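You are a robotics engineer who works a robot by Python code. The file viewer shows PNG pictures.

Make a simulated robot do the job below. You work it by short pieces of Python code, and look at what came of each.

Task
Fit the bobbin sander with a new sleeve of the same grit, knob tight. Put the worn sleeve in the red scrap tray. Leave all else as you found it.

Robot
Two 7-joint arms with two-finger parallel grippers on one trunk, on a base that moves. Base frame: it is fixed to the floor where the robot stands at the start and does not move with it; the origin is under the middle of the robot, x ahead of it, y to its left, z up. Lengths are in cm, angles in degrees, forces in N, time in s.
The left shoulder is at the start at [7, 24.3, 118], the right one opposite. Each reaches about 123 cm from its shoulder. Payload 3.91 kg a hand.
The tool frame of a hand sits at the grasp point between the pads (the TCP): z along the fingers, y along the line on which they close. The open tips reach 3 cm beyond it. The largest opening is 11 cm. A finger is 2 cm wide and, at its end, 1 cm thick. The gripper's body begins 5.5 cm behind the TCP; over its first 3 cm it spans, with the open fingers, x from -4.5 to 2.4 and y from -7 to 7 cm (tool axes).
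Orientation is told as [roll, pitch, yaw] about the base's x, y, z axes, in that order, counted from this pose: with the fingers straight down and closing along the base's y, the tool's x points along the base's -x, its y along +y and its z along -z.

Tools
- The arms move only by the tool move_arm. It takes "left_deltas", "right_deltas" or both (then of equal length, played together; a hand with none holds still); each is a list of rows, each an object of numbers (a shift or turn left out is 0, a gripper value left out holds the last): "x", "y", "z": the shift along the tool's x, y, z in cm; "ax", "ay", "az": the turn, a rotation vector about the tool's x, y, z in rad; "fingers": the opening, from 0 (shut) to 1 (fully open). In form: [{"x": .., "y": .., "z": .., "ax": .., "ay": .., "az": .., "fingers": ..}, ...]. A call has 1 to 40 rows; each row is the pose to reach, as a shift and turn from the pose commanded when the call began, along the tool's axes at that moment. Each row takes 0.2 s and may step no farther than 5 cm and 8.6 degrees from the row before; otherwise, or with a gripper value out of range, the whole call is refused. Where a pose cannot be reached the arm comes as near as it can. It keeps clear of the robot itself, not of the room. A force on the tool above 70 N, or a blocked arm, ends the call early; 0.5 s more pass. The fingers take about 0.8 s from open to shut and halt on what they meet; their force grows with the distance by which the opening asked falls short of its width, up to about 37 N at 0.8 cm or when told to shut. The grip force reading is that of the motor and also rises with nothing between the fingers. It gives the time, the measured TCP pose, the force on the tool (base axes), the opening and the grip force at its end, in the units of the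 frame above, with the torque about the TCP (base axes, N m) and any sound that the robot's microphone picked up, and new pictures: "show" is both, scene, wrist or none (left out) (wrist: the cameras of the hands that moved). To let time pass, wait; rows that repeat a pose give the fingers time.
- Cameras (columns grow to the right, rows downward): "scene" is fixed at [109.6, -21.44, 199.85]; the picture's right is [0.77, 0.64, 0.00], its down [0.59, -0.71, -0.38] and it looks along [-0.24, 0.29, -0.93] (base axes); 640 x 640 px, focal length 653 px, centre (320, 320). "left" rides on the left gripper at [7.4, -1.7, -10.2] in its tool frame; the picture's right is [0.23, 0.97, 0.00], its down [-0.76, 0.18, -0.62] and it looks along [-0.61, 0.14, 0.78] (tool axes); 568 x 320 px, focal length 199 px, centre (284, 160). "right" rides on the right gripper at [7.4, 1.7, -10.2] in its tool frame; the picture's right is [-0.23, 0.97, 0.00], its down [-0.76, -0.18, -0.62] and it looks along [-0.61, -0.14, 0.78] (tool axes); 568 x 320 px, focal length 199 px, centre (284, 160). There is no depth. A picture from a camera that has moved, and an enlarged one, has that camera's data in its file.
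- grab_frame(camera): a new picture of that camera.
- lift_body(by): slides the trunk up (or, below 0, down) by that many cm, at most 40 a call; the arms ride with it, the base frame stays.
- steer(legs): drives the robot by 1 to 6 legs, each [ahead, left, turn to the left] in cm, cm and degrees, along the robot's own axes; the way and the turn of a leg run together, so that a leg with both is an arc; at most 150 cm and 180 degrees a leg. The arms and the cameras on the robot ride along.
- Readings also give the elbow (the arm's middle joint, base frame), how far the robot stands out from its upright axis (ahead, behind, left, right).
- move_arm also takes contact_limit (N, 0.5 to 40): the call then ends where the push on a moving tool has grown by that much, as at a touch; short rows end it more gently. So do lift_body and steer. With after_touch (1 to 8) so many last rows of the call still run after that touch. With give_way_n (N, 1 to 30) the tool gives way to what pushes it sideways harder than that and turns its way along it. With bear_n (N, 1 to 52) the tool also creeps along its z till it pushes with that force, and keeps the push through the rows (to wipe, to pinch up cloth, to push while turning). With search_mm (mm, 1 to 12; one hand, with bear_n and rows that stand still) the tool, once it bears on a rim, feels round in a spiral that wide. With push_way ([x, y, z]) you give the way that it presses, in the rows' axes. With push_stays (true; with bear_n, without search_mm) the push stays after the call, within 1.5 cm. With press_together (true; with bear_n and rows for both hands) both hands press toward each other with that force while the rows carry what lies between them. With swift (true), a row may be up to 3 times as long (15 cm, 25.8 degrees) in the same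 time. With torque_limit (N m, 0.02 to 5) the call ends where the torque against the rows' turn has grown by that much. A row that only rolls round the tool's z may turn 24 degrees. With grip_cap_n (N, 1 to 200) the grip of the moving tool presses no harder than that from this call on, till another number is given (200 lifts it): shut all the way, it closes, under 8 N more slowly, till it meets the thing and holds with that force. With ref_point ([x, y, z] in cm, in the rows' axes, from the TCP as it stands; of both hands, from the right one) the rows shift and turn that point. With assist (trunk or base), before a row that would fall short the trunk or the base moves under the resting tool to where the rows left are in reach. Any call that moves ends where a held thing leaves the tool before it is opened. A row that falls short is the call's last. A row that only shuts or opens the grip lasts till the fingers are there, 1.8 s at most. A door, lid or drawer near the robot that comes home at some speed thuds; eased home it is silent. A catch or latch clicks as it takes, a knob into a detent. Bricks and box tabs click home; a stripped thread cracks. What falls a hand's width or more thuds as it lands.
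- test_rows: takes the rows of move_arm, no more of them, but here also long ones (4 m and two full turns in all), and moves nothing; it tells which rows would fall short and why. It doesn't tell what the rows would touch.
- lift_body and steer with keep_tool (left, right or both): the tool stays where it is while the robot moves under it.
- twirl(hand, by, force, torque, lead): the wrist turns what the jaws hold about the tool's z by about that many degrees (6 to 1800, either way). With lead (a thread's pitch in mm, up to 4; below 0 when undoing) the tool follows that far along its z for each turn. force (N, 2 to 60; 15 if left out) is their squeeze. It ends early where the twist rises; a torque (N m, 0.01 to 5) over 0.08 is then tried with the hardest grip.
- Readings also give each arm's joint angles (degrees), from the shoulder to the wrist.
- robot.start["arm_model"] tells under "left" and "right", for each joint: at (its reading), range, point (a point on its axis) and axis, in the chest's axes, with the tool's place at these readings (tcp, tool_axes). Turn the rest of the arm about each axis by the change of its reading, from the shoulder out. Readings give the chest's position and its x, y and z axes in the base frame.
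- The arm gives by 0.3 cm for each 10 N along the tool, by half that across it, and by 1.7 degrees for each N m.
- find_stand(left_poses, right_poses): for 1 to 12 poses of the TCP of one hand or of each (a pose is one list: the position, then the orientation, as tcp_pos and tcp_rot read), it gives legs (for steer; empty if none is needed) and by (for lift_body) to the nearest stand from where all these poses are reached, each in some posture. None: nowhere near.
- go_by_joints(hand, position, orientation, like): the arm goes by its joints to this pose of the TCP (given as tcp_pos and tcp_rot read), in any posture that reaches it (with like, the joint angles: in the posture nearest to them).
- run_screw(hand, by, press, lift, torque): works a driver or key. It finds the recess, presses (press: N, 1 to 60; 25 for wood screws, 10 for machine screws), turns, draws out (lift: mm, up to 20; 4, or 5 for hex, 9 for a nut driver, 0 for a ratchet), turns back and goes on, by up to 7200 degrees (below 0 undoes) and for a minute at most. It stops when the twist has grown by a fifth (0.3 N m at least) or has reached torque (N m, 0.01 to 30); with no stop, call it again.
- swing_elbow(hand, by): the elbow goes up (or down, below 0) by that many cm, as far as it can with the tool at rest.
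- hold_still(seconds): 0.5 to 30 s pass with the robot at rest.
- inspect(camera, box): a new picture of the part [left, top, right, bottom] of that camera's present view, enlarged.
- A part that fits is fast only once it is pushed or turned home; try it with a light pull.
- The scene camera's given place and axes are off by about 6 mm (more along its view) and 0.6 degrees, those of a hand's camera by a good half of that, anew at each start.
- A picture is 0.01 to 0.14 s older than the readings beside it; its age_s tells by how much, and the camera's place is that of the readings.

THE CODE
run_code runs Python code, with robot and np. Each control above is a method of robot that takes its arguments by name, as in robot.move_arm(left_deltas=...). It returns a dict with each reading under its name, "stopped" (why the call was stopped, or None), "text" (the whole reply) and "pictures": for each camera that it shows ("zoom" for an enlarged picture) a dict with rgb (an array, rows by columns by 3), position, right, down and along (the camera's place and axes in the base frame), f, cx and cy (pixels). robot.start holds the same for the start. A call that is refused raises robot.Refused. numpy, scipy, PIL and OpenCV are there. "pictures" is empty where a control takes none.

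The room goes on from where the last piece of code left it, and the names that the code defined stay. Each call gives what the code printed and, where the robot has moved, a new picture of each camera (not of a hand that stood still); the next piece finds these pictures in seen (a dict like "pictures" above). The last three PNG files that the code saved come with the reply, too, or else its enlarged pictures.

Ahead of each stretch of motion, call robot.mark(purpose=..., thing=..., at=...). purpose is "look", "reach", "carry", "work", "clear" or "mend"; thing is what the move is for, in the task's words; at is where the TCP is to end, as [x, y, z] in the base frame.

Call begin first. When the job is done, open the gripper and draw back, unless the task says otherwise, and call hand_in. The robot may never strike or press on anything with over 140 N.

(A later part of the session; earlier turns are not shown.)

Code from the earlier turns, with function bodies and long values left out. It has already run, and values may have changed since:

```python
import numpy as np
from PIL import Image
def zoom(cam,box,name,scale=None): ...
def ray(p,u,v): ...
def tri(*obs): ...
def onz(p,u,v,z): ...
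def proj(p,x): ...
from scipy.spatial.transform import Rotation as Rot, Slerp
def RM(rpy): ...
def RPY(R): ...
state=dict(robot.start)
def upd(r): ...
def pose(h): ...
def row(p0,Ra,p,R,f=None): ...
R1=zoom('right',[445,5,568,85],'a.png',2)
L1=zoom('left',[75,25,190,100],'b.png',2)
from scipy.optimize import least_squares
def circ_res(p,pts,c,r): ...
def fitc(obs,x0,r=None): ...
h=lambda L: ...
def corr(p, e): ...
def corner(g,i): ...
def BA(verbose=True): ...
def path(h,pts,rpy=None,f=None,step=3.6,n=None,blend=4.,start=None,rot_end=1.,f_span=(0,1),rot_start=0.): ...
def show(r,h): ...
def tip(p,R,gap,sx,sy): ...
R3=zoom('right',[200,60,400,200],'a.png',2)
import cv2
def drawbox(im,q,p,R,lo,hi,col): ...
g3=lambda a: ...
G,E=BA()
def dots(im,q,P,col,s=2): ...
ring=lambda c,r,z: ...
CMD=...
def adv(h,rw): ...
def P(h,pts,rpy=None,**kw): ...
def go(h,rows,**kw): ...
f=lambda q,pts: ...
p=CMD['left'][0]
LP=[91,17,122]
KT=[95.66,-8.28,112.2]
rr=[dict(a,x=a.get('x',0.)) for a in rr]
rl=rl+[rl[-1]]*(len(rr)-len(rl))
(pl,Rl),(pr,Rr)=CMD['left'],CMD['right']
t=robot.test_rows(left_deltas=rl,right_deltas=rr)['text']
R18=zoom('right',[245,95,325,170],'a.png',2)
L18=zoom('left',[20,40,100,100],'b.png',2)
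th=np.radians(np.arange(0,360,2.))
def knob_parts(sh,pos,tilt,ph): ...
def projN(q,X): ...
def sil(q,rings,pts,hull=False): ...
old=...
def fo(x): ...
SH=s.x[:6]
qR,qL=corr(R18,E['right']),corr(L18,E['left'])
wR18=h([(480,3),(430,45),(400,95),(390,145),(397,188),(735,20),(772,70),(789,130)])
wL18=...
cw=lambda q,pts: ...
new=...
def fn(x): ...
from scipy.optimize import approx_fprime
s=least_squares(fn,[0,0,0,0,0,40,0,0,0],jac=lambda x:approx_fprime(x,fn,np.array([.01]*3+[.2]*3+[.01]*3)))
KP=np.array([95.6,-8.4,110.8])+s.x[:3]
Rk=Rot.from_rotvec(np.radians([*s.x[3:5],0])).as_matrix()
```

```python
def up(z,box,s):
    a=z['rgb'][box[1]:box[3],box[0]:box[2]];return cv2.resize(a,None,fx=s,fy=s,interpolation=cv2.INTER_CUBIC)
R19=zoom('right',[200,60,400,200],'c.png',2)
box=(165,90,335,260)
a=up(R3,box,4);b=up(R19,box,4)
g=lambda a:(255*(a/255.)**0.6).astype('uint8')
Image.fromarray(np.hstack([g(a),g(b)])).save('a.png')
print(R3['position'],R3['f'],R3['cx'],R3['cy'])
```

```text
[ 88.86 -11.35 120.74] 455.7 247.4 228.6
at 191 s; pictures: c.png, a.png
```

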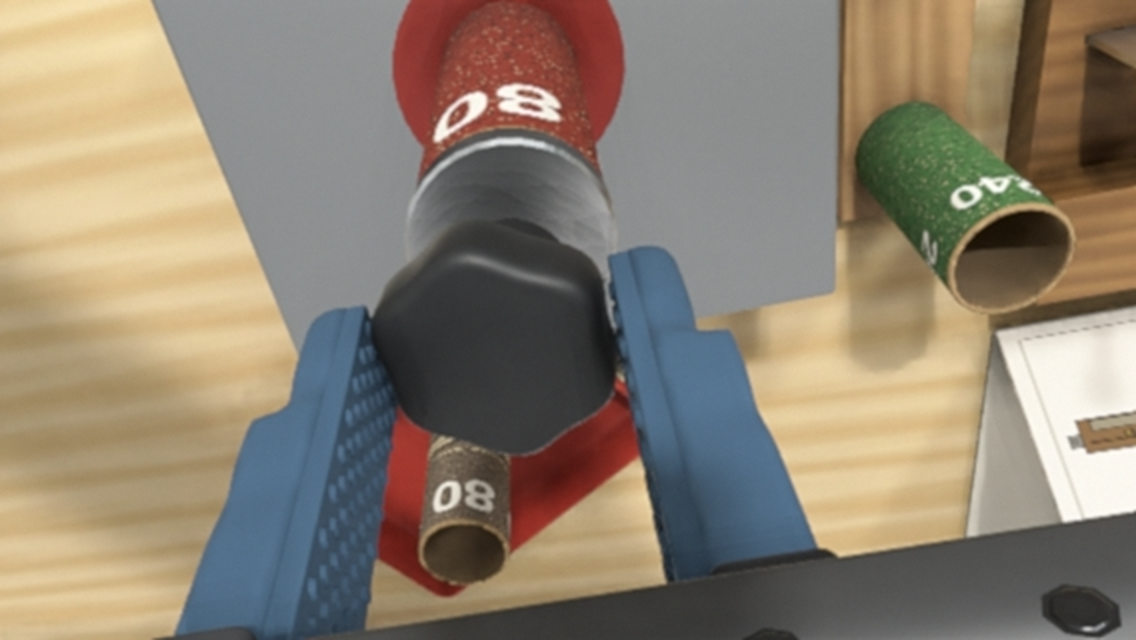

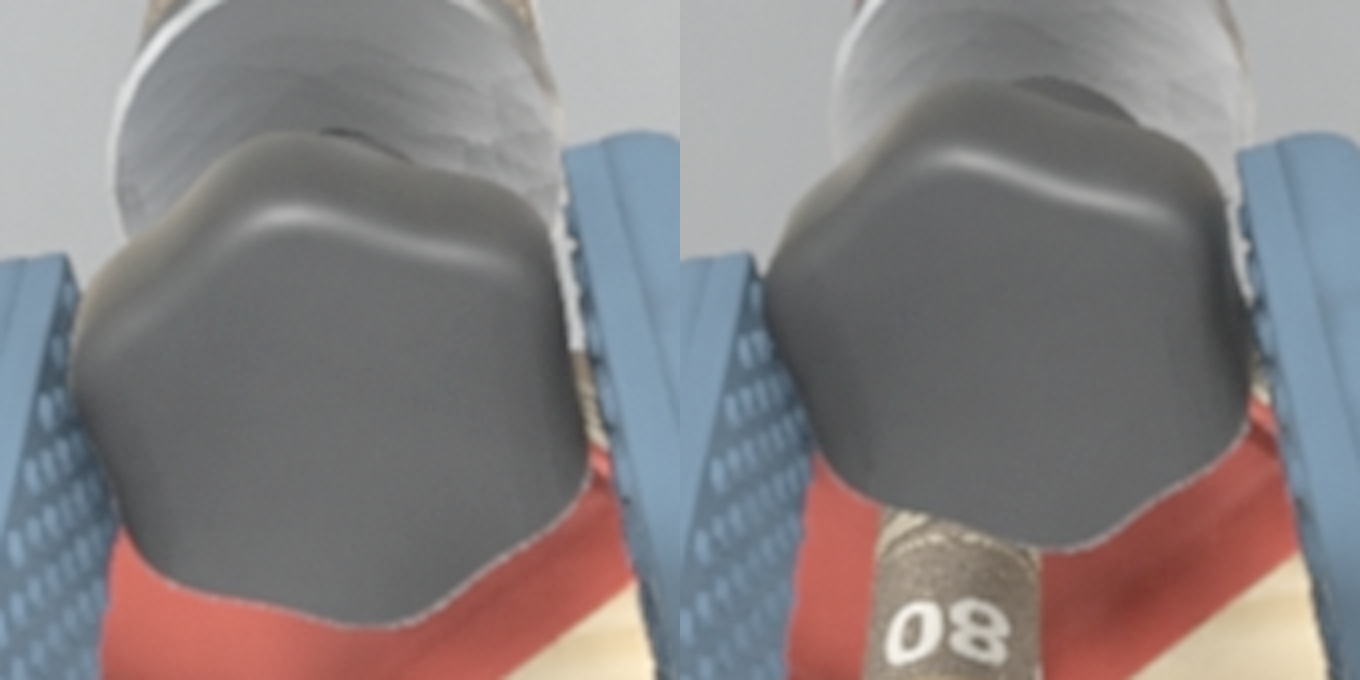

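```python
cv=lambda L,ox=0:[(box[0]+(u-ox+.5)/4-.5,box[1]+(v+.5)/4-.5) for u,v in L]
h3=cv([(290,131),(245,143),(205,177),(160,216),(115,255),(85,300),(71,370),(85,420),(110,500),(130,545),(170,582),(240,600),(310,618),(370,628),(420,615),(480,572),(550,527),(583,490),(588,440),(570,350),(555,260),(535,210),(490,182),(420,165),(360,143)])
n3=cv([(325,130),(350,129),(385,142),(410,160)])
h19=cv([(975,80),(935,92),(890,135),(840,175),(795,215),(766,290),(780,350),(805,420),(830,470),(875,503),(950,520),(1010,543),(1060,551),(1105,537),(1160,494),(1215,461),(1248,415),(1252,360),(1235,280),(1222,200),(1195,155),(1150,130),(1090,115),(1035,94)],680)
n19=cv([(1020,81),(1050,77),(1090,86),(1120,106),(1138,125)],680)
q3,q19=corr(R3,E['right']),corr(R19,E['right'])
def fall(x):
    sh=x[:6];o=[]
    for i,(q,hp,npn) in enumerate(old):
        H,N=knob_parts(sh,np.array([x[6+2*i],x[7+2*i],108.51]),[0,0],x[10]);o+=list(.5*np.array(sil(q,H,hp)+sil(q,N,npn,True)))
    H,N=knob_parts(sh,x[11:14],x[24:26],x[14]);o+=sil(q3,H,h3)+sil(q3,N,n3,True)
    H,N=knob_parts(sh,x[15:18],x[18:20],x[20]);o+=sil(q19,H,h19)+sil(q19,N,n19,True)+sil(qR,H,new[0][1])+sil(qR,N,new[0][2],True)
    H,N=knob_parts(sh,x[15:18]+x[21:24],x[18:20],x[20]);o+=sil(qL,H,new[1][1])+sil(qL,N,new[1][2],True)
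    return np.r_[o,(x[4]-3.12)*.3,(x[5]-.25)*.1,x[21:24]*.2,(x[13]-109.7)*.15,x[24:26]*.03]
x0=np.r_[SH,95.79,-8.31,95.9,-8.36,38.8,95.77,-8.3,109.7,40,95.9,-8.5,110.5,3,4,42,0,0,0,0,0]
eps=np.full(26,.01);eps[[10,14,18,19,20,24,25]]=.2
s=least_squares(fall,x0,jac=lambda x:approx_fprime(x,fall,eps),x_scale=eps);x=s.x
print('shape',x[:6].round(2),'off',x[11:15].round(2),x[24:26].round(1),'now',x[15:21].round(2),'dL',x[21:24].round(2),np.abs(s.fun).max(),np.sqrt(np.mean(s.fun**2)))
KP=x[15:18];KTILT=x[18:20];Rk=Rot.from_rotvec(np.radians([*KTILT,0])).as_matrix();KM=KP+Rk@[0,0,-x[4]];print('mouth',KM.round(2))
pr,Rr=pose('right');print('top in tool',(Rr.T@(KP-pr)).round(2),'axis in tool',(Rr.T@Rk@[0,0,-1]).round(3))
print('disc',least_squares(lambda c:circ_res(q19,h([(400,20),(393,60),(402,105),(420,137),(615,15),(624,60),(617,105),(600,140)]),np.r_[c,93.45],3.56),[95.8,-8.2]).x.round(2))
```

```text
shape [1.98 0.1  1.4  1.08 3.08 0.28] off [ 95.96  -8.25 109.59  39.54] [-1.1  0.4] now [ 96.02  -8.57 110.22   4.15   6.5   41.66] dL [-0.12 -0.1   0.04] 0.08600442722511492 0.02207777779724089
mouth [ 95.67  -8.34 107.17]
top in tool [-0.25 -0.24  2.2 ] axis in tool [0.04  0.14  0.989]
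disc [95.84 -8.25]
at 191 s; pictures: none, as the robot has not moved
```

```python
pr,Rr=pose('right');CMD['right']=(pr,Rr)
mt=Rr.T@(KM-pr)
Rn=Rot.from_rotvec(np.radians([-4.6,-6.2,0])).as_matrix()@Rr
Mn=KM+[0.2,0.11,0.35]
Tn=Mn-Rn@mt;print(Tn,RPY(Rn))
robot.mark(purpose='mend',thing='knob',at=[float(v) for v in Tn])
rows=[]
for t in (.2,.55,.85,1,1):
    Rt=Rot.from_rotvec(np.radians([-4.6,-6.2,0])*t).as_matrix()@Rr
    rows.append(row(pr,Rr,KM+np.array([0.2*t,0.11*t,0.35*min(1,2*t)])-Rt@mt,Rt))
r=go('right',rows)
R20=zoom('right',[200,60,400,200],'a.png',2)
L20=zoom('left',[20,40,100,100],'b.png',2)
```

```text
[ 95.2926917   -7.98909385 112.73542765] [-8.20842505 -1.80059298 40.01815974]
t 192.8 stopped None
right {'tcp_pos': [95.16, -8.01, 112.51], 'tcp_rot': [-7.9, -1.7, 39.9], 'force': [-0.2, 0.4, -0.3], 'wrist_torque': [-0.02, 0.01, 0.01], 'finger_gap': 3.95, 'grip_force': 36.9, 'joint angles': [100.2, 24.2, -85.4, 103.6, -86.6, 99.8, -140.5], 'elbow': [79.58, -54.65, 126.04]}
cmd [ 95.29  -7.99 112.74] [-8.2 -1.8 40. ]
at 193 s; pictures: scene, right, a.png, b.png
```

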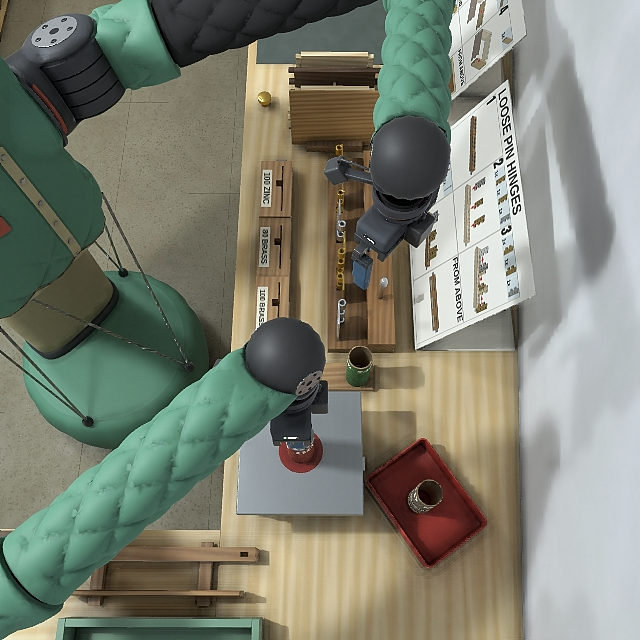

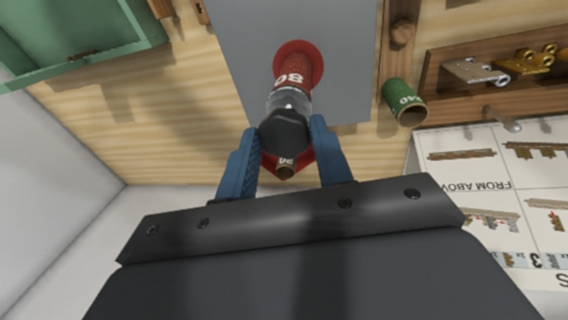

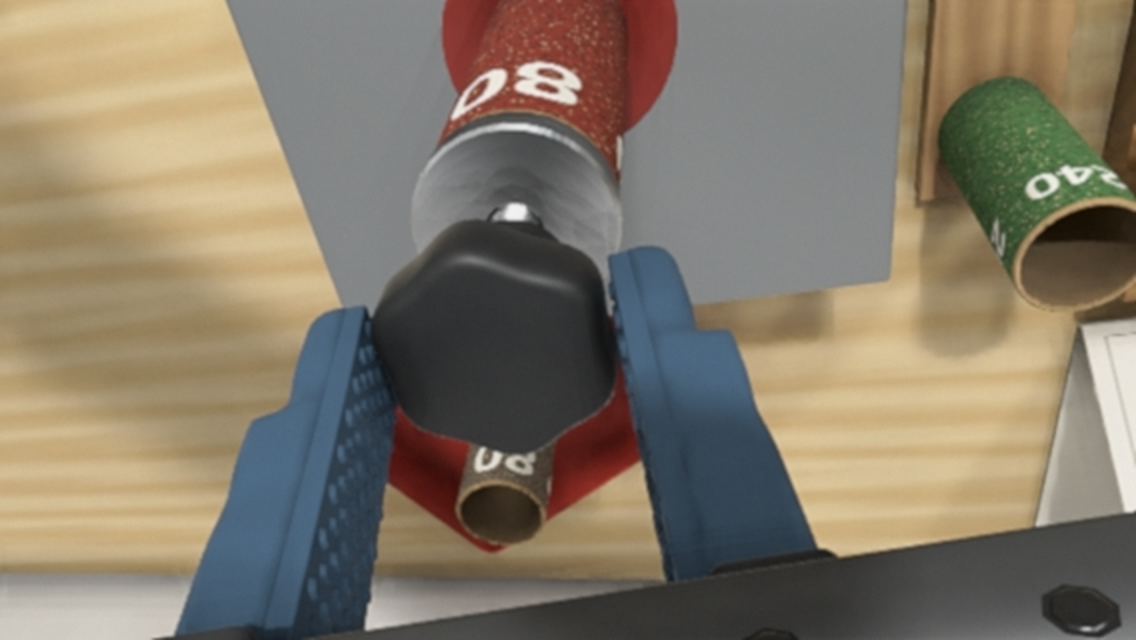

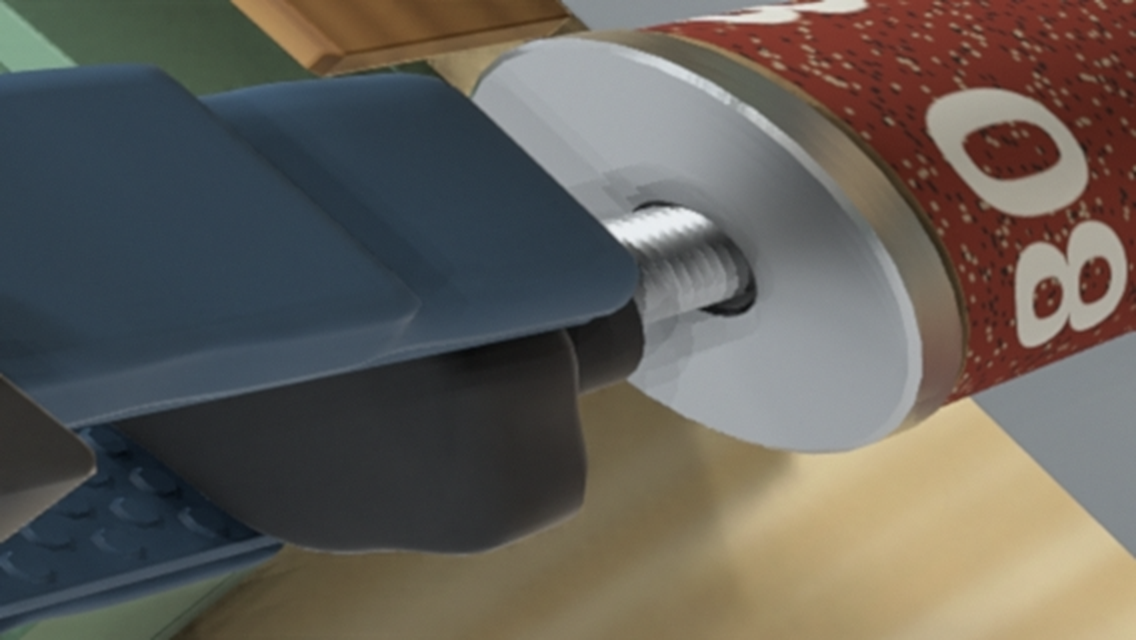

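```python
pp,R=CMD['right']
robot.mark(purpose='work',thing='knob',at=[95.2,-8.0,111.2])
rows=[row(pp,R,pp+[0.05,0.03,-d],R) for d in (.15,.35,.55,.8,1.05,1.3,1.55,1.8)]
r=go('right',rows,contact_limit=5)
R21=zoom('right',[200,60,400,200],'a.png',2)
L21=zoom('left',[20,40,100,100],'b.png',2)
```

```text
t 194.3 stopped stopped in row 5 (right hand): the force on the tool changed by as much as was asked; the commanded pose now lies on the row's line, as far along as the tool got
right {'tcp_pos': [95.23, -7.66, 112.06], 'tcp_rot': [-7.9, -1.7, 39.9], 'force': [0.5, 0.4, 1.6], 'wrist_torque': [-0.03, -0.05, 0.02], 'finger_gap': 3.95, 'grip_force': 36.7, 'joint angles': [99.9, 24.1, -85.6, 103.5, -86.9, 99.6, -140.5], 'elbow': [79.84, -54.42, 125.68]}
time: 194.3
left_tcp_pos: [90.82, 17.12, 121.94]
left_tcp_rot: [0.0, 0.2, 0.1]
left_force: [0.2, 0.6, -0.6]
left_wrist_torque: [-0.03, 0.0, -0.02]
left_finger_gap: 11.01
left_grip_force: 0.1
left_joint angles: [107.7, 56.3, -83.8, 111.4, 106.9, -105.4, 57.9]
left_elbow: [61.4, 55.18, 127.1]
right_tcp_pos: [95.23, -7.66, 112.06]
right_tcp_rot: [-7.9, -1.7, 39.9]
right_force: [0.5, 0.4, 1.6]
right_wrist_torque: [-0.03, -0.05, 0.02]
right_finger_gap: 3.95
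right_grip_force: 36.7
right_joint angles: [99.9, 24.1, -85.6, 103.5, -86.9, 99.6, -140.5]
right_elbow: [79.84, -54.42, 125.68]
right joints allow a turn about the tool's z of: [310.0, -30.0]
trunk travel left (down, up): [-61.3, 32.7]
robot x, y, heading: [22.96, -11.82, 0.1]
stands out: [77.2, 27.0, 76.1, 50.1]
chest position: [23.92, -11.51, 116.68]
chest axes: [[1.0, 0.0011, -0.0098], [-0.0011, 1.0, -0.0024], [0.0098, 0.0024, 0.9999]]
stopped in row 5 (right hand): the force on the tool changed by as much as was asked; the commanded pose now lies on the row's line, as far along as the tool got
cmd [ 95.23  -7.66 112.06] [-7.9 -1.7 39.9]
at 194 s; pictures: scene, right, a.png, b.png
```

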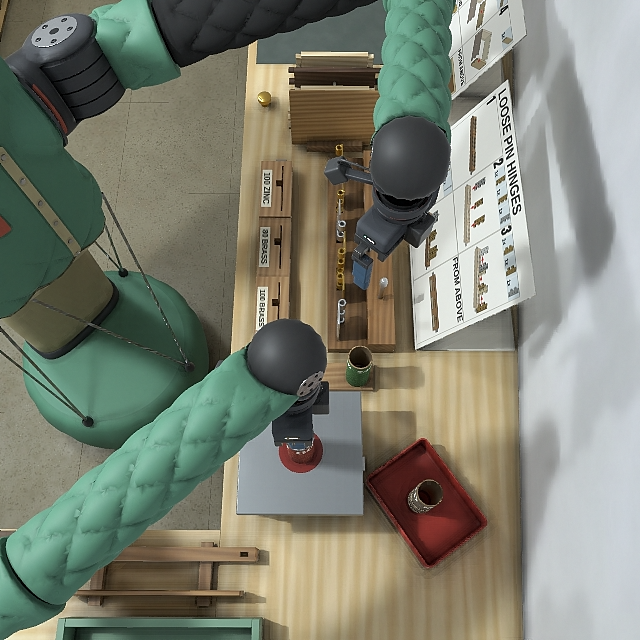

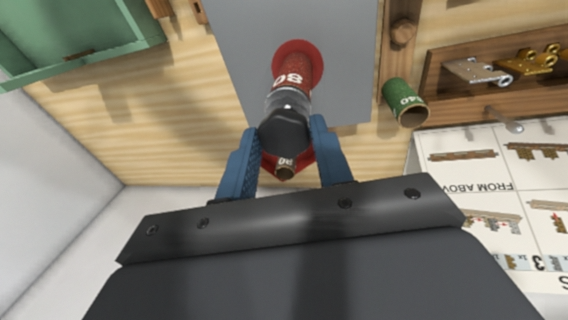

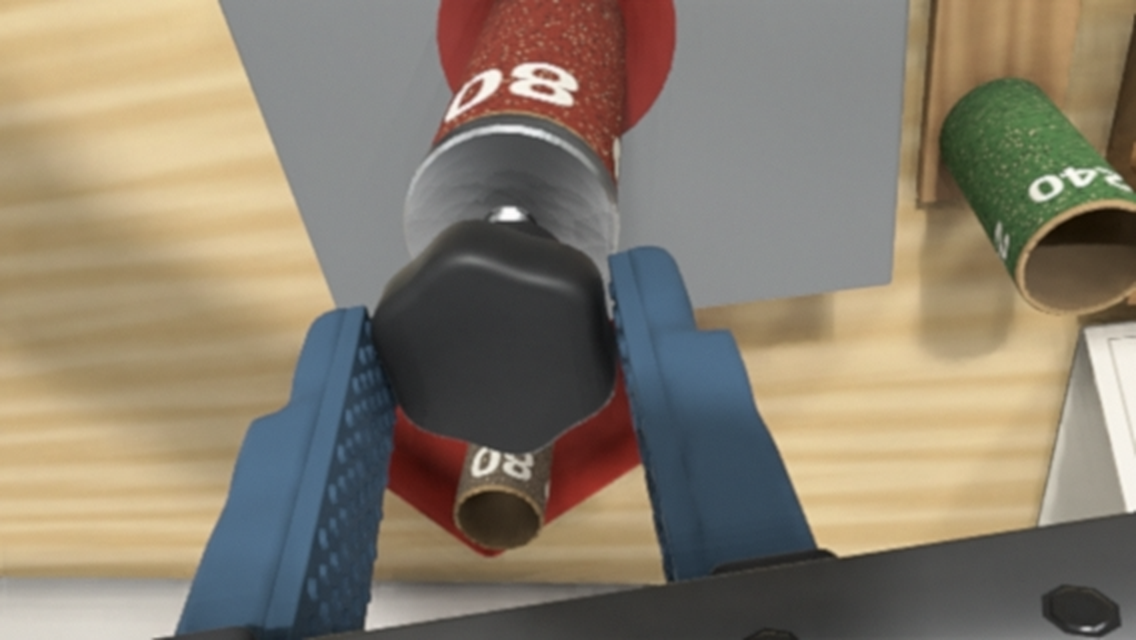

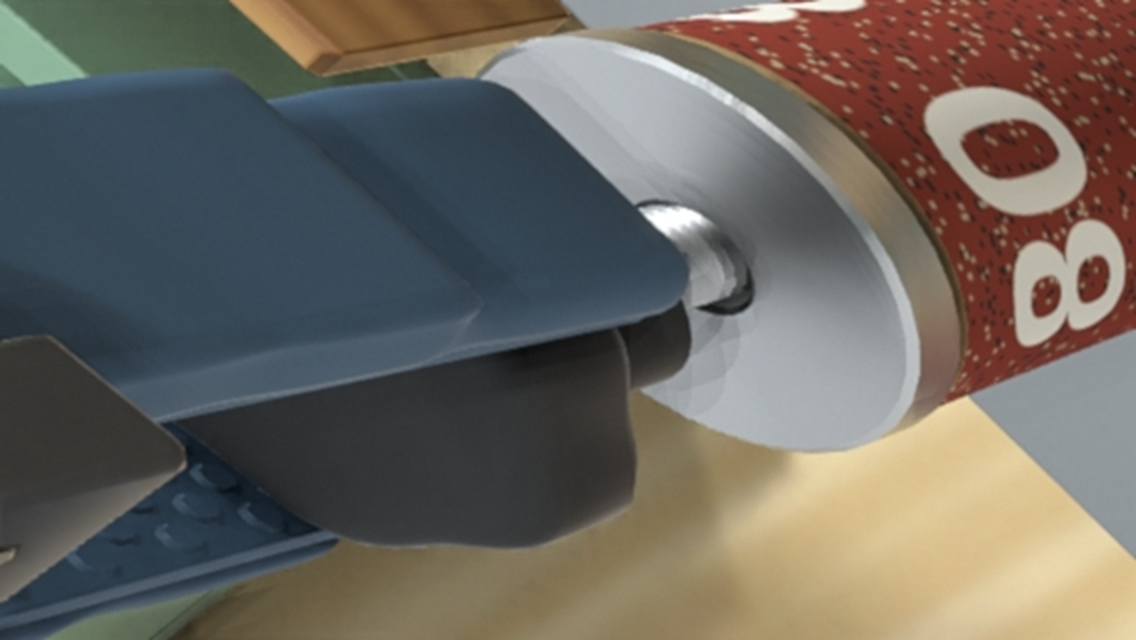

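```python
print([k for k in state if not k.startswith(('left_','right_'))])
pp,R=CMD['right']
pw=R.T@np.array([0,0,-1.])
r=go('right',[dict(x=0.)]*3,bear_n=8,search_mm=2.5,push_way=[float(v) for v in pw])
R21=zoom('right',[200,60,400,200],'a.png',2)
L21=zoom('left',[20,40,100,100],'b.png',2)
```

```text
['stopped', 'text', 'time', 'trunk travel left (down, up)', 'robot x, y, heading', 'stands out', 'chest position', 'chest axes', 'pictures', 'arm_model', "right joints allow a turn about the tool's z of", 'fingers rolled', 'strokes', "left joints allow a turn about the tool's z of", 'stopped in row 5 (left hand)', 'stopped in row 7 (left hand)', 'stopped in row 18 (left hand)', 'stopped in row 9 (left hand)', 'stopped in row 5 (right hand)']
t 198.6 stopped stopped in row 3 (right hand): it sank and bears again, or is held from two sides; the commanded pose is now the measured one
right {'tcp_pos': [95.33, -7.9, 111.12], 'tcp_rot': [-8.3, -2.4, 40.0], 'force': [0.1, 0.4, 2.1], 'mean force': [0.19, -0.37, 5.57], 'wrist_torque': [0.02, -0.03, 0.03], 'finger_gap': 3.91, 'grip_force': 36.6, 'joint angles': [99.3, 24.5, -85.9, 104.1, -88.3, 98.9, -140.4], 'elbow': [79.9, -55.0, 125.08]}
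time: 198.6
left_tcp_pos: [90.83, 17.11, 121.95]
left_tcp_rot: [0.0, 0.2, 0.1]
left_force: [-0.7, -0.6, -1.7]
left_mean force: [0.02, 0.06, 0.06]
left_wrist_torque: [-0.01, 0.02, 0.0]
left_finger_gap: 11.01
left_grip_force: 0.0
left_joint angles: [107.7, 56.3, -83.8, 111.4, 106.9, -105.4, 57.8]
left_elbow: [61.4, 55.18, 127.1]
right_tcp_pos: [95.33, -7.9, 111.12]
right_tcp_rot: [-8.3, -2.4, 40.0]
right_force: [0.1, 0.4, 2.1]
right_mean force: [0.19, -0.37, 5.57]
right_wrist_torque: [0.02, -0.03, 0.03]
right_finger_gap: 3.91
right_grip_force: 36.6
right_joint angles: [99.3, 24.5, -85.9, 104.1, -88.3, 98.9, -140.4]
right_elbow: [79.9, -55.0, 125.08]
right joints allow a turn about the tool's z of: [310.0, -30.0]
the right tool went since the first touch: [0.13, -0.22, -1.01]
trunk travel left (down, up): [-61.2, 32.8]
robot x, y, heading: [22.96, -11.82, 0.1]
stands out: [77.2, 27.0, 76.1, 50.4]
chest position: [23.92, -11.53, 116.67]
chest axes: [[1.0, 0.0011, -0.0098], [-0.0011, 1.0, -0.0023], [0.0098, 0.0023, 0.9999]]
stopped in row 3 (right hand): it sank and bears again, or is held from two sides; the commanded pose is now the measured one
cmd [ 95.33  -7.9  111.12] [-8.3 -2.4 40. ]
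at 199 s; pictures: scene, right, a.png, b.png
```

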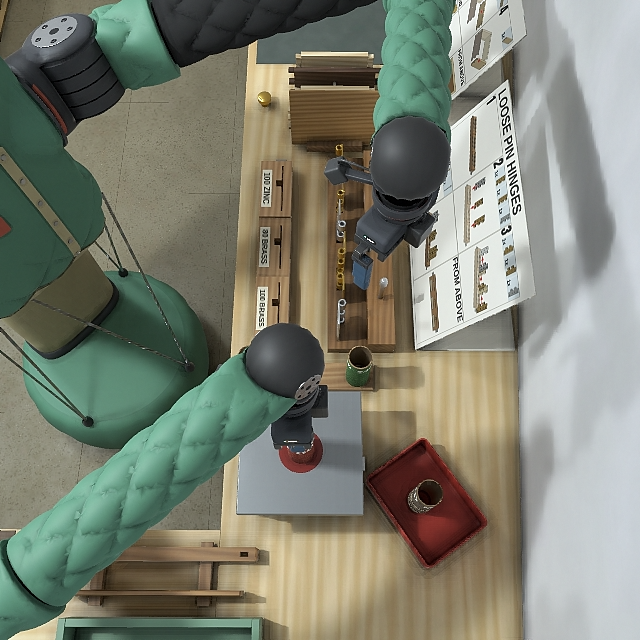

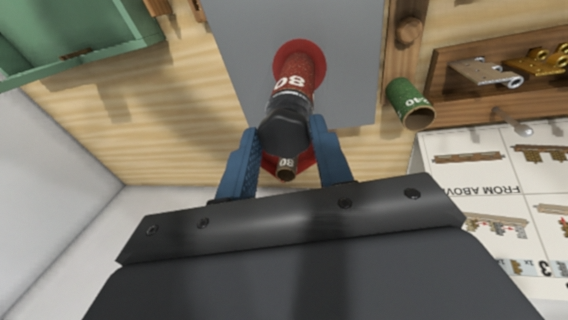

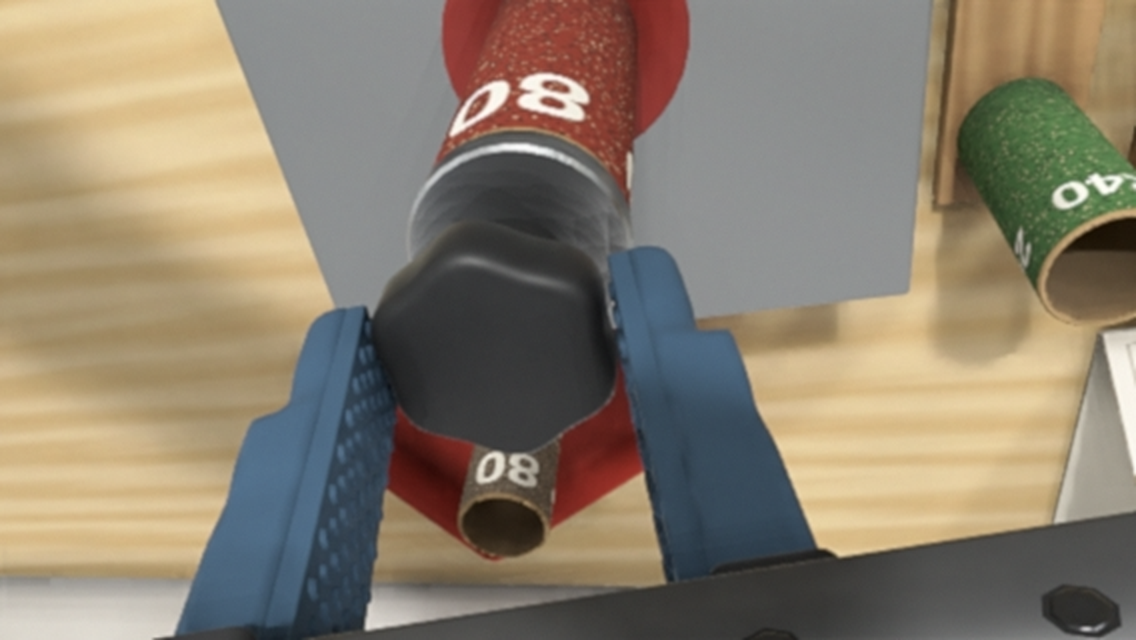

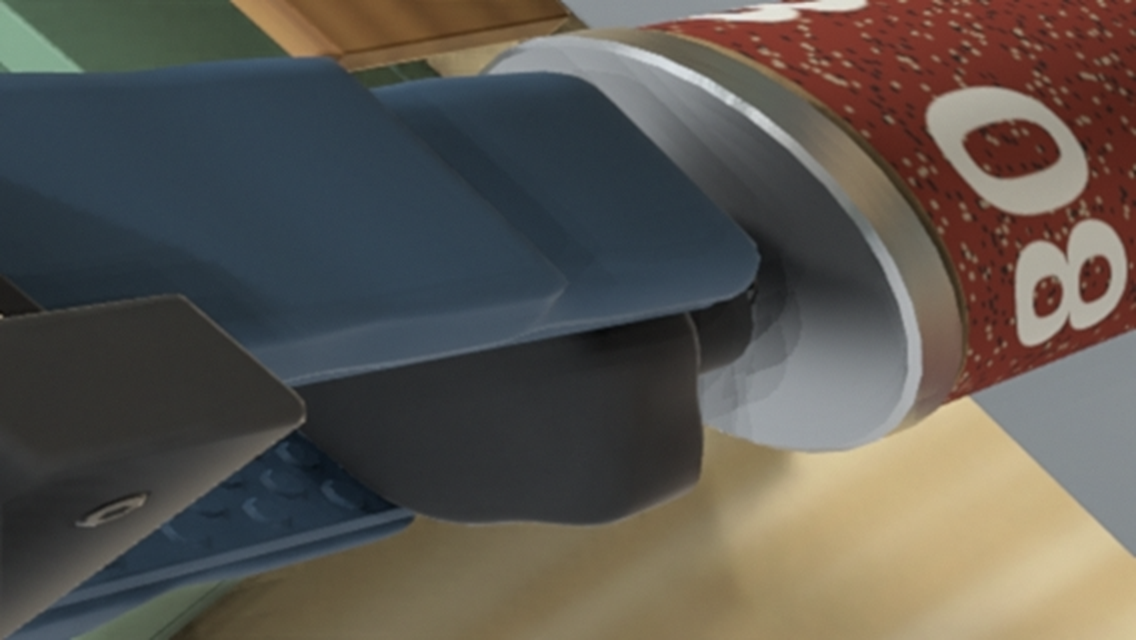

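```python
pp,R=CMD['right']
T=np.array([95.68,-8.27,109.85]);Rn=RM([0,0,41.5])
robot.mark(purpose='mend',thing='knob',at=[float(v) for v in T])
rows=[dict(x=0.,fingers=5.6/11)]
for t in (.25,.6,.9,1,1):
    Rt=R@Rot.from_rotvec(Rot.from_matrix(R.T@Rn).as_rotvec()*t).as_matrix()
    rows.append(row(pp,R,pp+(T-pp)*t,Rt,(5.6 if t<1 else 5.2)/11))
r=go('right',rows)
R22=zoom('right',[200,60,400,200],'a.png',2)
L22=zoom('left',[20,40,100,100],'b.png',2)
```

```text
t 200.1 stopped None
right {'tcp_pos': [95.71, -8.37, 109.79], 'tcp_rot': [0.1, 0.0, 41.5], 'force': [-0.3, -0.8, -0.1], 'wrist_torque': [0.0, -0.02, 0.0], 'finger_gap': 5.2, 'grip_force': 0.1, 'joint angles': [96.2, 25.6, -83.7, 101.9, -83.2, 97.4, -144.4], 'elbow': [79.95, -55.75, 122.5]}
cmd [ 95.68  -8.27 109.85] [ 0.   0.  41.5]
at 200 s; pictures: scene, right, a.png, b.png
```

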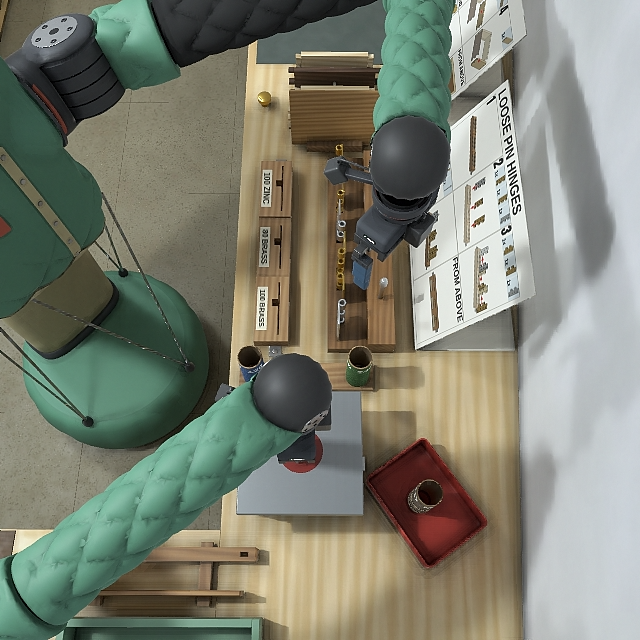

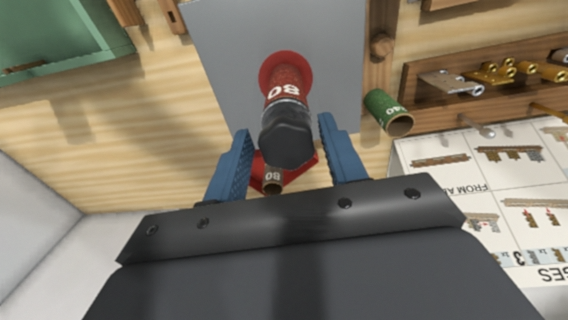

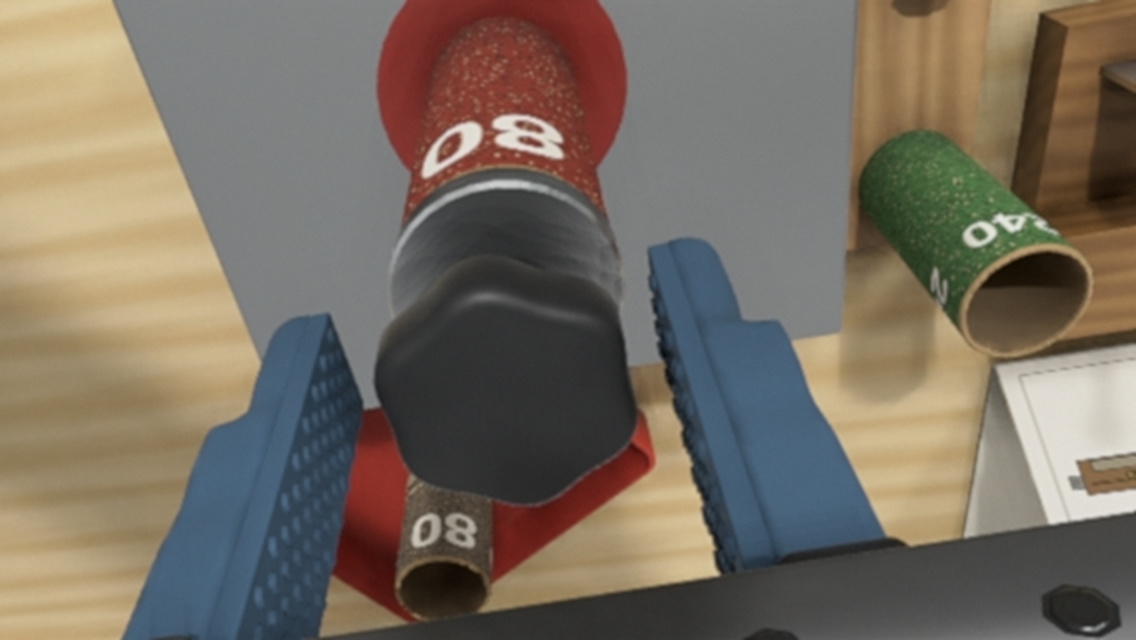

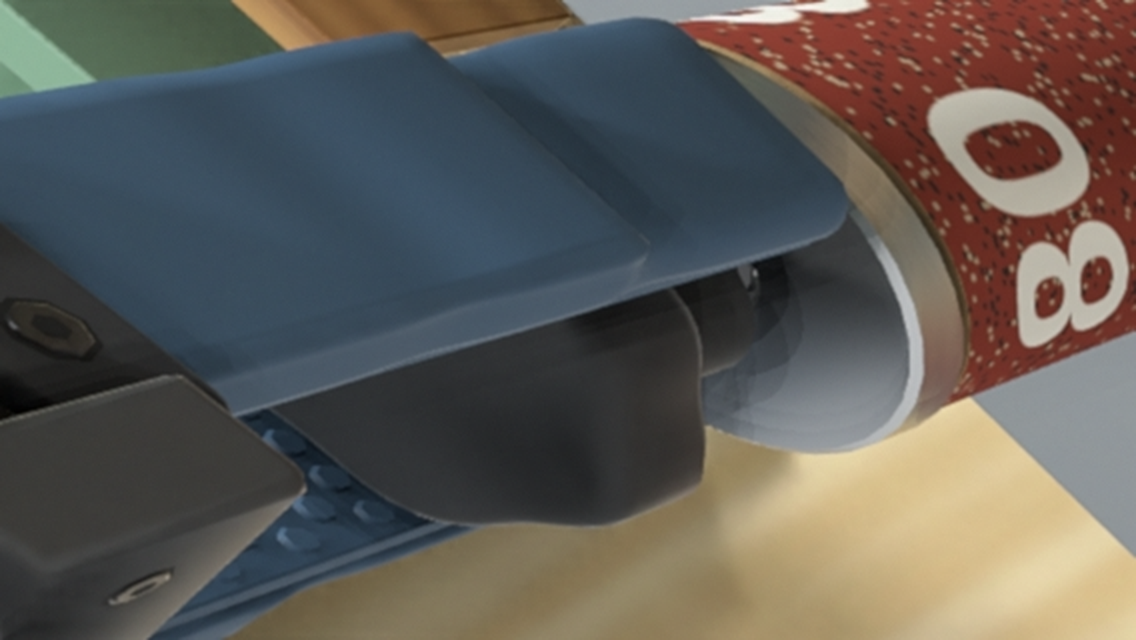

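```python
robot.mark(purpose='work',thing='knob',at=[95.68,-8.2,109.7])
r=go('right',[dict(x=-0.06,y=0.15,fingers=4.7/11),dict(x=-0.06,y=0.15,fingers=0.)],grip_cap_n=22)
angs=[8,24]+list(range(48,265,24))+[280,288]
r=go('right',[dict(az=np.radians(a)) for a in angs],bear_n=4,torque_limit=0.45)
R23=zoom('right',[200,60,400,200],'a.png',2)
L23=zoom('left',[20,40,100,100],'b.png',2)
```

```text
t 201.2 stopped None
right {'tcp_pos': [95.63, -8.14, 109.87], 'tcp_rot': [-0.3, 0.2, 41.5], 'force': [3.3, -2.5, 0.5], 'wrist_torque': [0.01, -0.02, 0.05], 'finger_gap': 4.02, 'grip_force': 21.8, 'joint angles': [96.3, 25.4, -83.8, 101.9, -83.2, 97.5, -144.2], 'elbow': [80.08, -55.66, 122.63]}
cmd [ 95.63  -8.12 109.85] [ 0.   0.  41.5]
t 205.5 stopped None
right {'tcp_pos': [95.78, -8.25, 109.63], 'tcp_rot': [-0.2, -0.2, 113.3], 'force': [2.1, 0.5, 3.6], 'wrist_torque': [0.02, 0.01, 0.02], 'finger_gap': 4.02, 'grip_force': 22.3, 'joint angles': [104.3, 25.6, -93.9, 101.9, -77.4, 89.3, 142.5], 'elbow': [78.7, -56.3, 129.1]}
time: 205.5
left_tcp_pos: [90.81, 17.13, 121.95]
left_tcp_rot: [0.0, 0.2, 0.1]
left_force: [-0.2, -0.9, -1.0]
left_wrist_torque: [0.02, -0.01, 0.03]
left_finger_gap: 11.01
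left_grip_force: 0.1
left_joint angles: [107.7, 56.3, -83.8, 111.4, 106.9, -105.4, 57.8]
left_elbow: [60.75, 55.57, 127.12]
right_tcp_pos: [95.78, -8.25, 109.63]
right_tcp_rot: [-0.2, -0.2, 113.3]
right_force: [2.1, 0.5, 3.6]
right_wrist_torque: [0.02, 0.01, 0.02]
right_finger_gap: 4.02
right_grip_force: 22.3
right_joint angles: [104.3, 25.6, -93.9, 101.9, -77.4, 89.3, 142.5]
right_elbow: [78.7, -56.3, 129.1]
right joints allow a turn about the tool's z of: [30.0, -310.0]
trunk travel left (down, up): [-61.2, 32.8]
robot x, y, heading: [22.95, -11.82, 0.1]
stands out: [79.0, 27.0, 76.1, 51.5]
chest position: [23.92, -11.54, 116.68]
chest axes: [[1.0, 0.0011, -0.0098], [-0.0011, 1.0, -0.0022], [0.0098, 0.0022, 0.9999]]
cmd [ 95.78  -8.25 109.63] [ -0.2  -0.2 113.3]
at 206 s; pictures: scene, right, a.png, b.png
```

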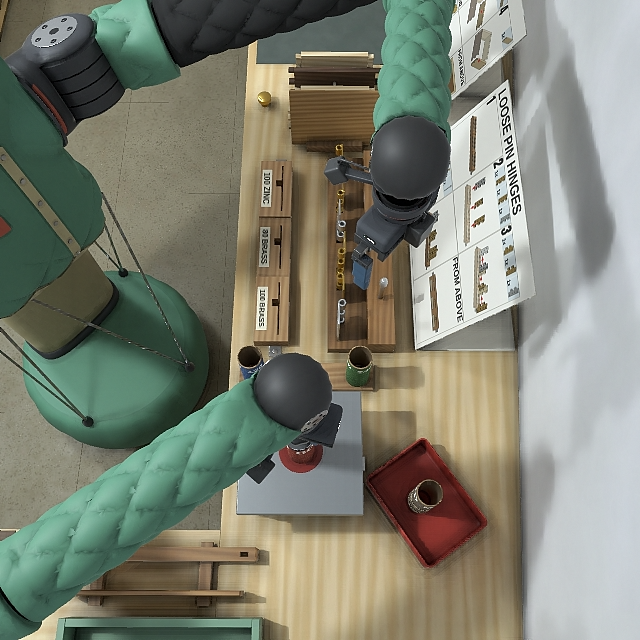

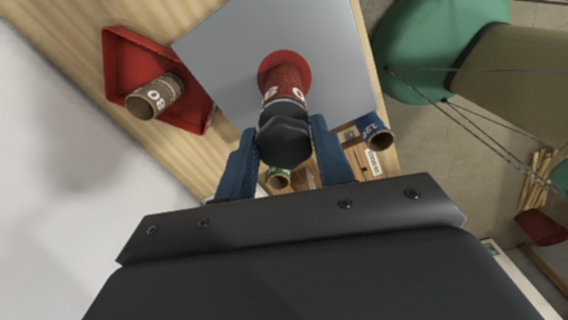

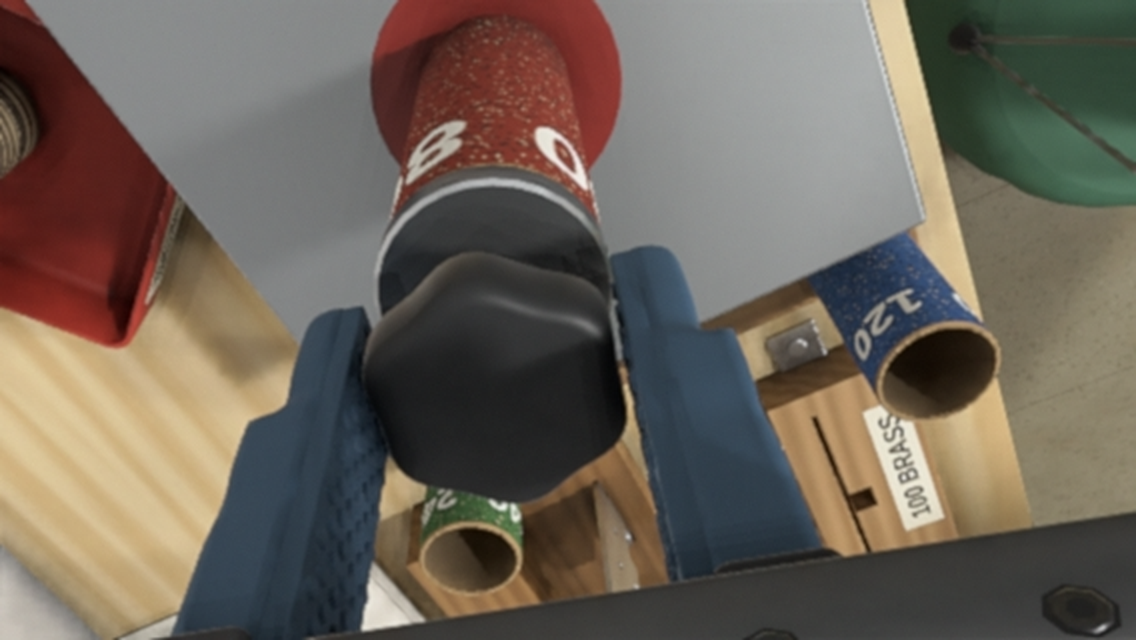

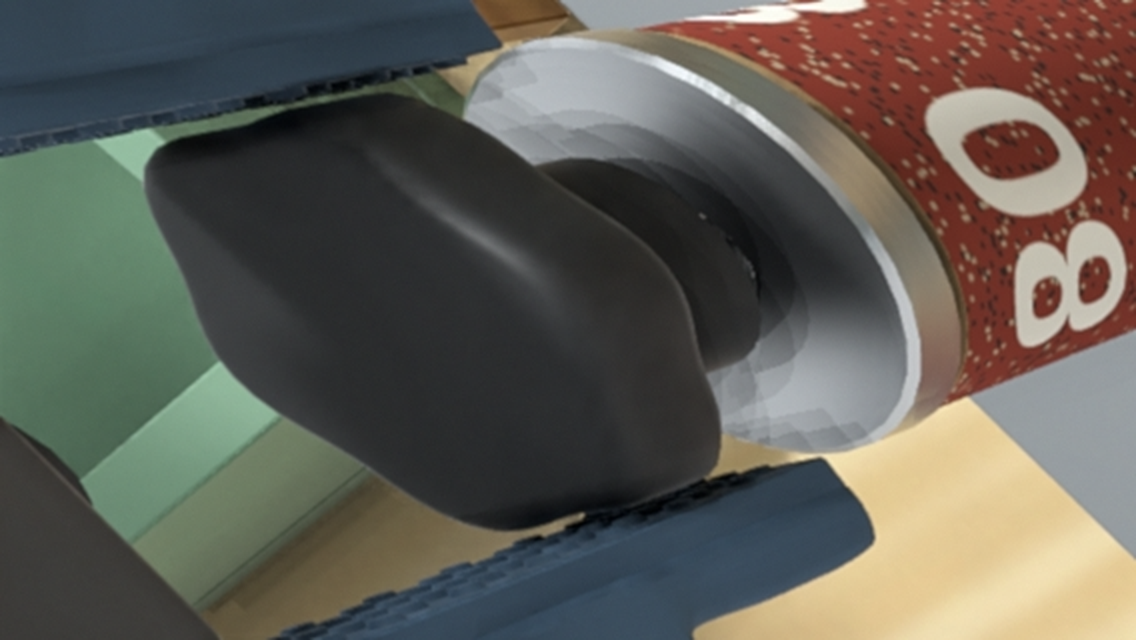

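```python
def roll(total,step=24):
    a=[min(10,step)];
    while a[-1]+step<abs(total)-8:a.append(a[-1]+step)
    if abs(total)-a[-1]>step-1: a.append(abs(total)-8)
    a.append(abs(total));return [dict(az=float(np.radians(np.sign(total)*v))) for v in a]
def brief(r): print(r['time'],r['stopped'],r['right_tcp_pos'],r['right_tcp_rot'],'F',r['right_force'],'T',r['right_wrist_torque'],'gap',r['right_finger_gap'],'j7',r['right_joint angles'][6],[ (k,v) for k,v in r.items() if 'sound' in k or 'hear' in k])
def stroke(step=24,deg=300,tl=0.3):
    rows=[dict(az=0.,fingers=5.3/11)]+roll(-deg);rows+=[dict(rows[-1],fingers=0.)]
    r=upd(robot.move_arm(right_deltas=rows));brief(r)
    if r['stopped']: return r
    r=upd(robot.move_arm(right_deltas=roll(deg,step),bear_n=3,torque_limit=tl));brief(r);return r
robot.mark(purpose='work',thing='knob',at=[95.7,-8.22,109.3])
for i in range(3):
    r=stroke()
    if r['stopped']: print(r['text']);break
L24=zoom('left',[20,40,100,100],'b.png',2)
```

```text
210.5 None [95.74, -8.2, 109.55] [0.0, -0.2, 53.7] F [3.3, 1.3, 0.0] T [0.01, 0.03, 0.02] gap 4.03 j7 -156.2 []
214.9 None [95.76, -8.2, 109.38] [0.1, 0.0, 113.3] F [1.7, -0.6, 3.4] T [0.0, -0.07, 0.03] gap 4.03 j7 143.4 []
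219.6 None [95.69, -8.08, 109.45] [0.2, 0.1, 53.5] F [1.0, 1.4, 1.9] T [0.0, -0.01, -0.01] gap 4.03 j7 -155.9 []
223.9 None [95.68, -8.15, 109.13] [0.1, 0.1, 113.5] F [-0.3, -0.4, 3.0] T [-0.02, 0.0, 0.02] gap 4.03 j7 143.7 []
228.6 None [95.67, -8.1, 109.05] [-0.1, 0.2, 53.7] F [1.3, 1.5, 1.3] T [0.04, -0.05, -0.02] gap 4.03 j7 -156.2 []
232.9 None [95.72, -8.13, 109.05] [-0.1, -0.3, 113.5] F [-1.7, 1.0, 4.7] T [0.03, 0.0, 0.06] gap 4.02 j7 143.2 []
at 233 s; pictures: scene, right, b.png
```

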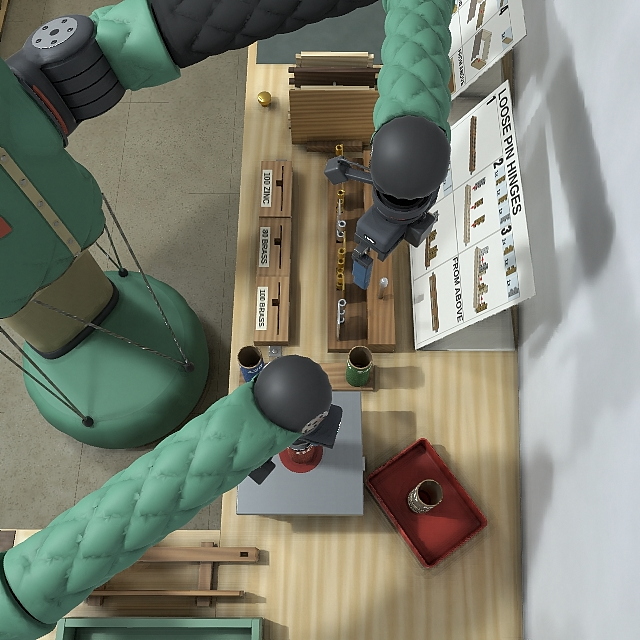

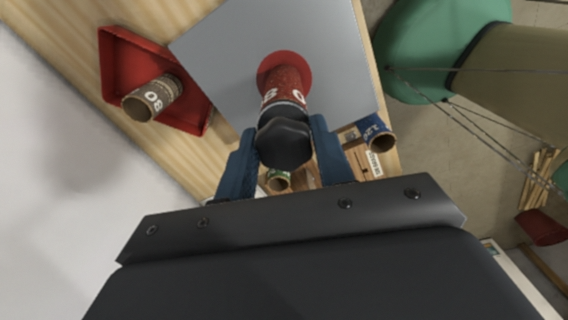

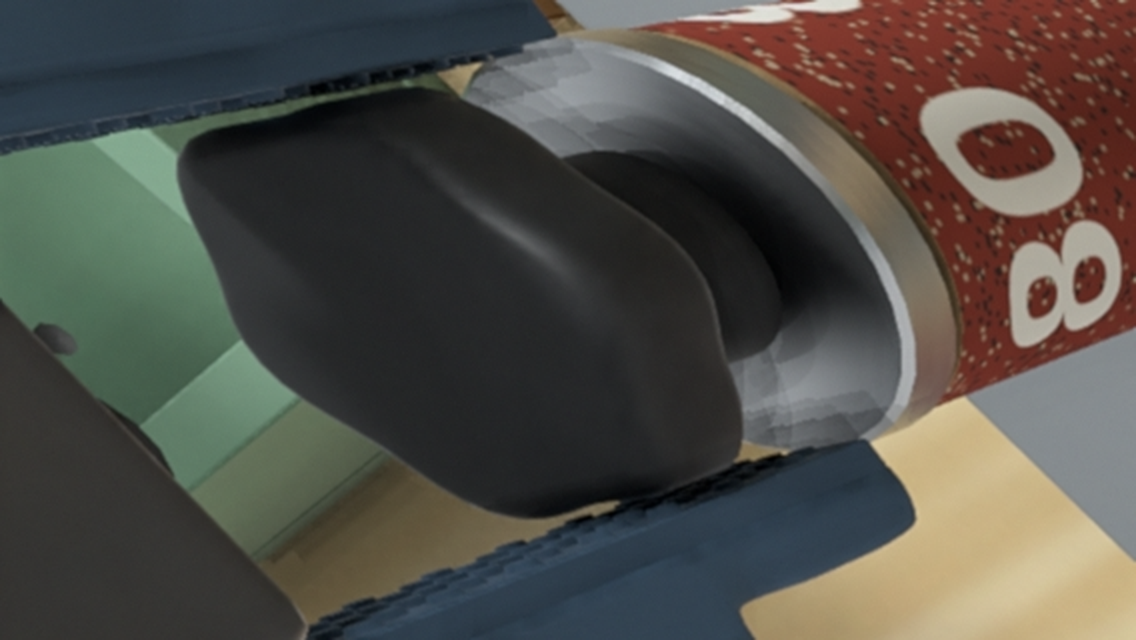

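```python
r=stroke(step=14,tl=0.3);print(r['text'])
L24=zoom('left',[20,40,100,100],'b.png',2)
R24=zoom('right',[200,60,400,200],'a.png',2)
```

```text
238.5 None [95.86, -8.15, 109.07] [-0.1, -0.3, 53.7] F [1.5, 0.9, 1.9] T [0.01, -0.01, 0.02] gap 4.02 j7 -155.9 []
243.2 stopped in row 21 (right hand): the torque grew by the amount asked; the commanded pose is now the measured one [95.71, -8.3, 108.8] [0.2, 0.1, 143.3] F [0.2, 0.8, 0.3] T [-0.14, 0.1, -0.21] gap 4.03 j7 114.0 []
time: 243.2
left_tcp_pos: [90.76, 17.14, 121.73]
left_tcp_rot: [0.0, 0.2, 0.1]
left_force: [-0.8, 0.3, 0.1]
left_wrist_torque: [0.01, 0.02, -0.01]
left_finger_gap: 11.01
left_grip_force: 0.1
left_joint angles: [108.0, 56.2, -83.6, 111.1, 107.2, -105.8, 57.8]
left_elbow: [61.07, 55.05, 126.69]
right_tcp_pos: [95.71, -8.3, 108.8]
right_tcp_rot: [0.2, 0.1, 143.3]
right_force: [0.2, 0.8, 0.3]
right_wrist_torque: [-0.14, 0.1, -0.21]
right_finger_gap: 4.03
right_grip_force: 22.8
right_joint angles: [95.8, 25.4, -83.7, 102.0, -83.6, 97.3, 114.0]
right_elbow: [80.03, -55.86, 121.54]
right joints allow a turn about the tool's z of: [60.0, -280.0]
trunk travel left (down, up): [-60.7, 33.3]
robot x, y, heading: [22.96, -11.82, 0.1]
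stands out: [80.1, 27.0, 76.0, 51.5]
chest position: [23.93, -11.56, 116.06]
chest axes: [[0.9999, 0.001, -0.01], [-0.0011, 1.0, -0.0023], [0.01, 0.0023, 0.9999]]
stopped in row 21 (right hand): the torque grew by the amount asked; the commanded pose is now the measured one
at 243 s; pictures: scene, right, b.png, a.png
```

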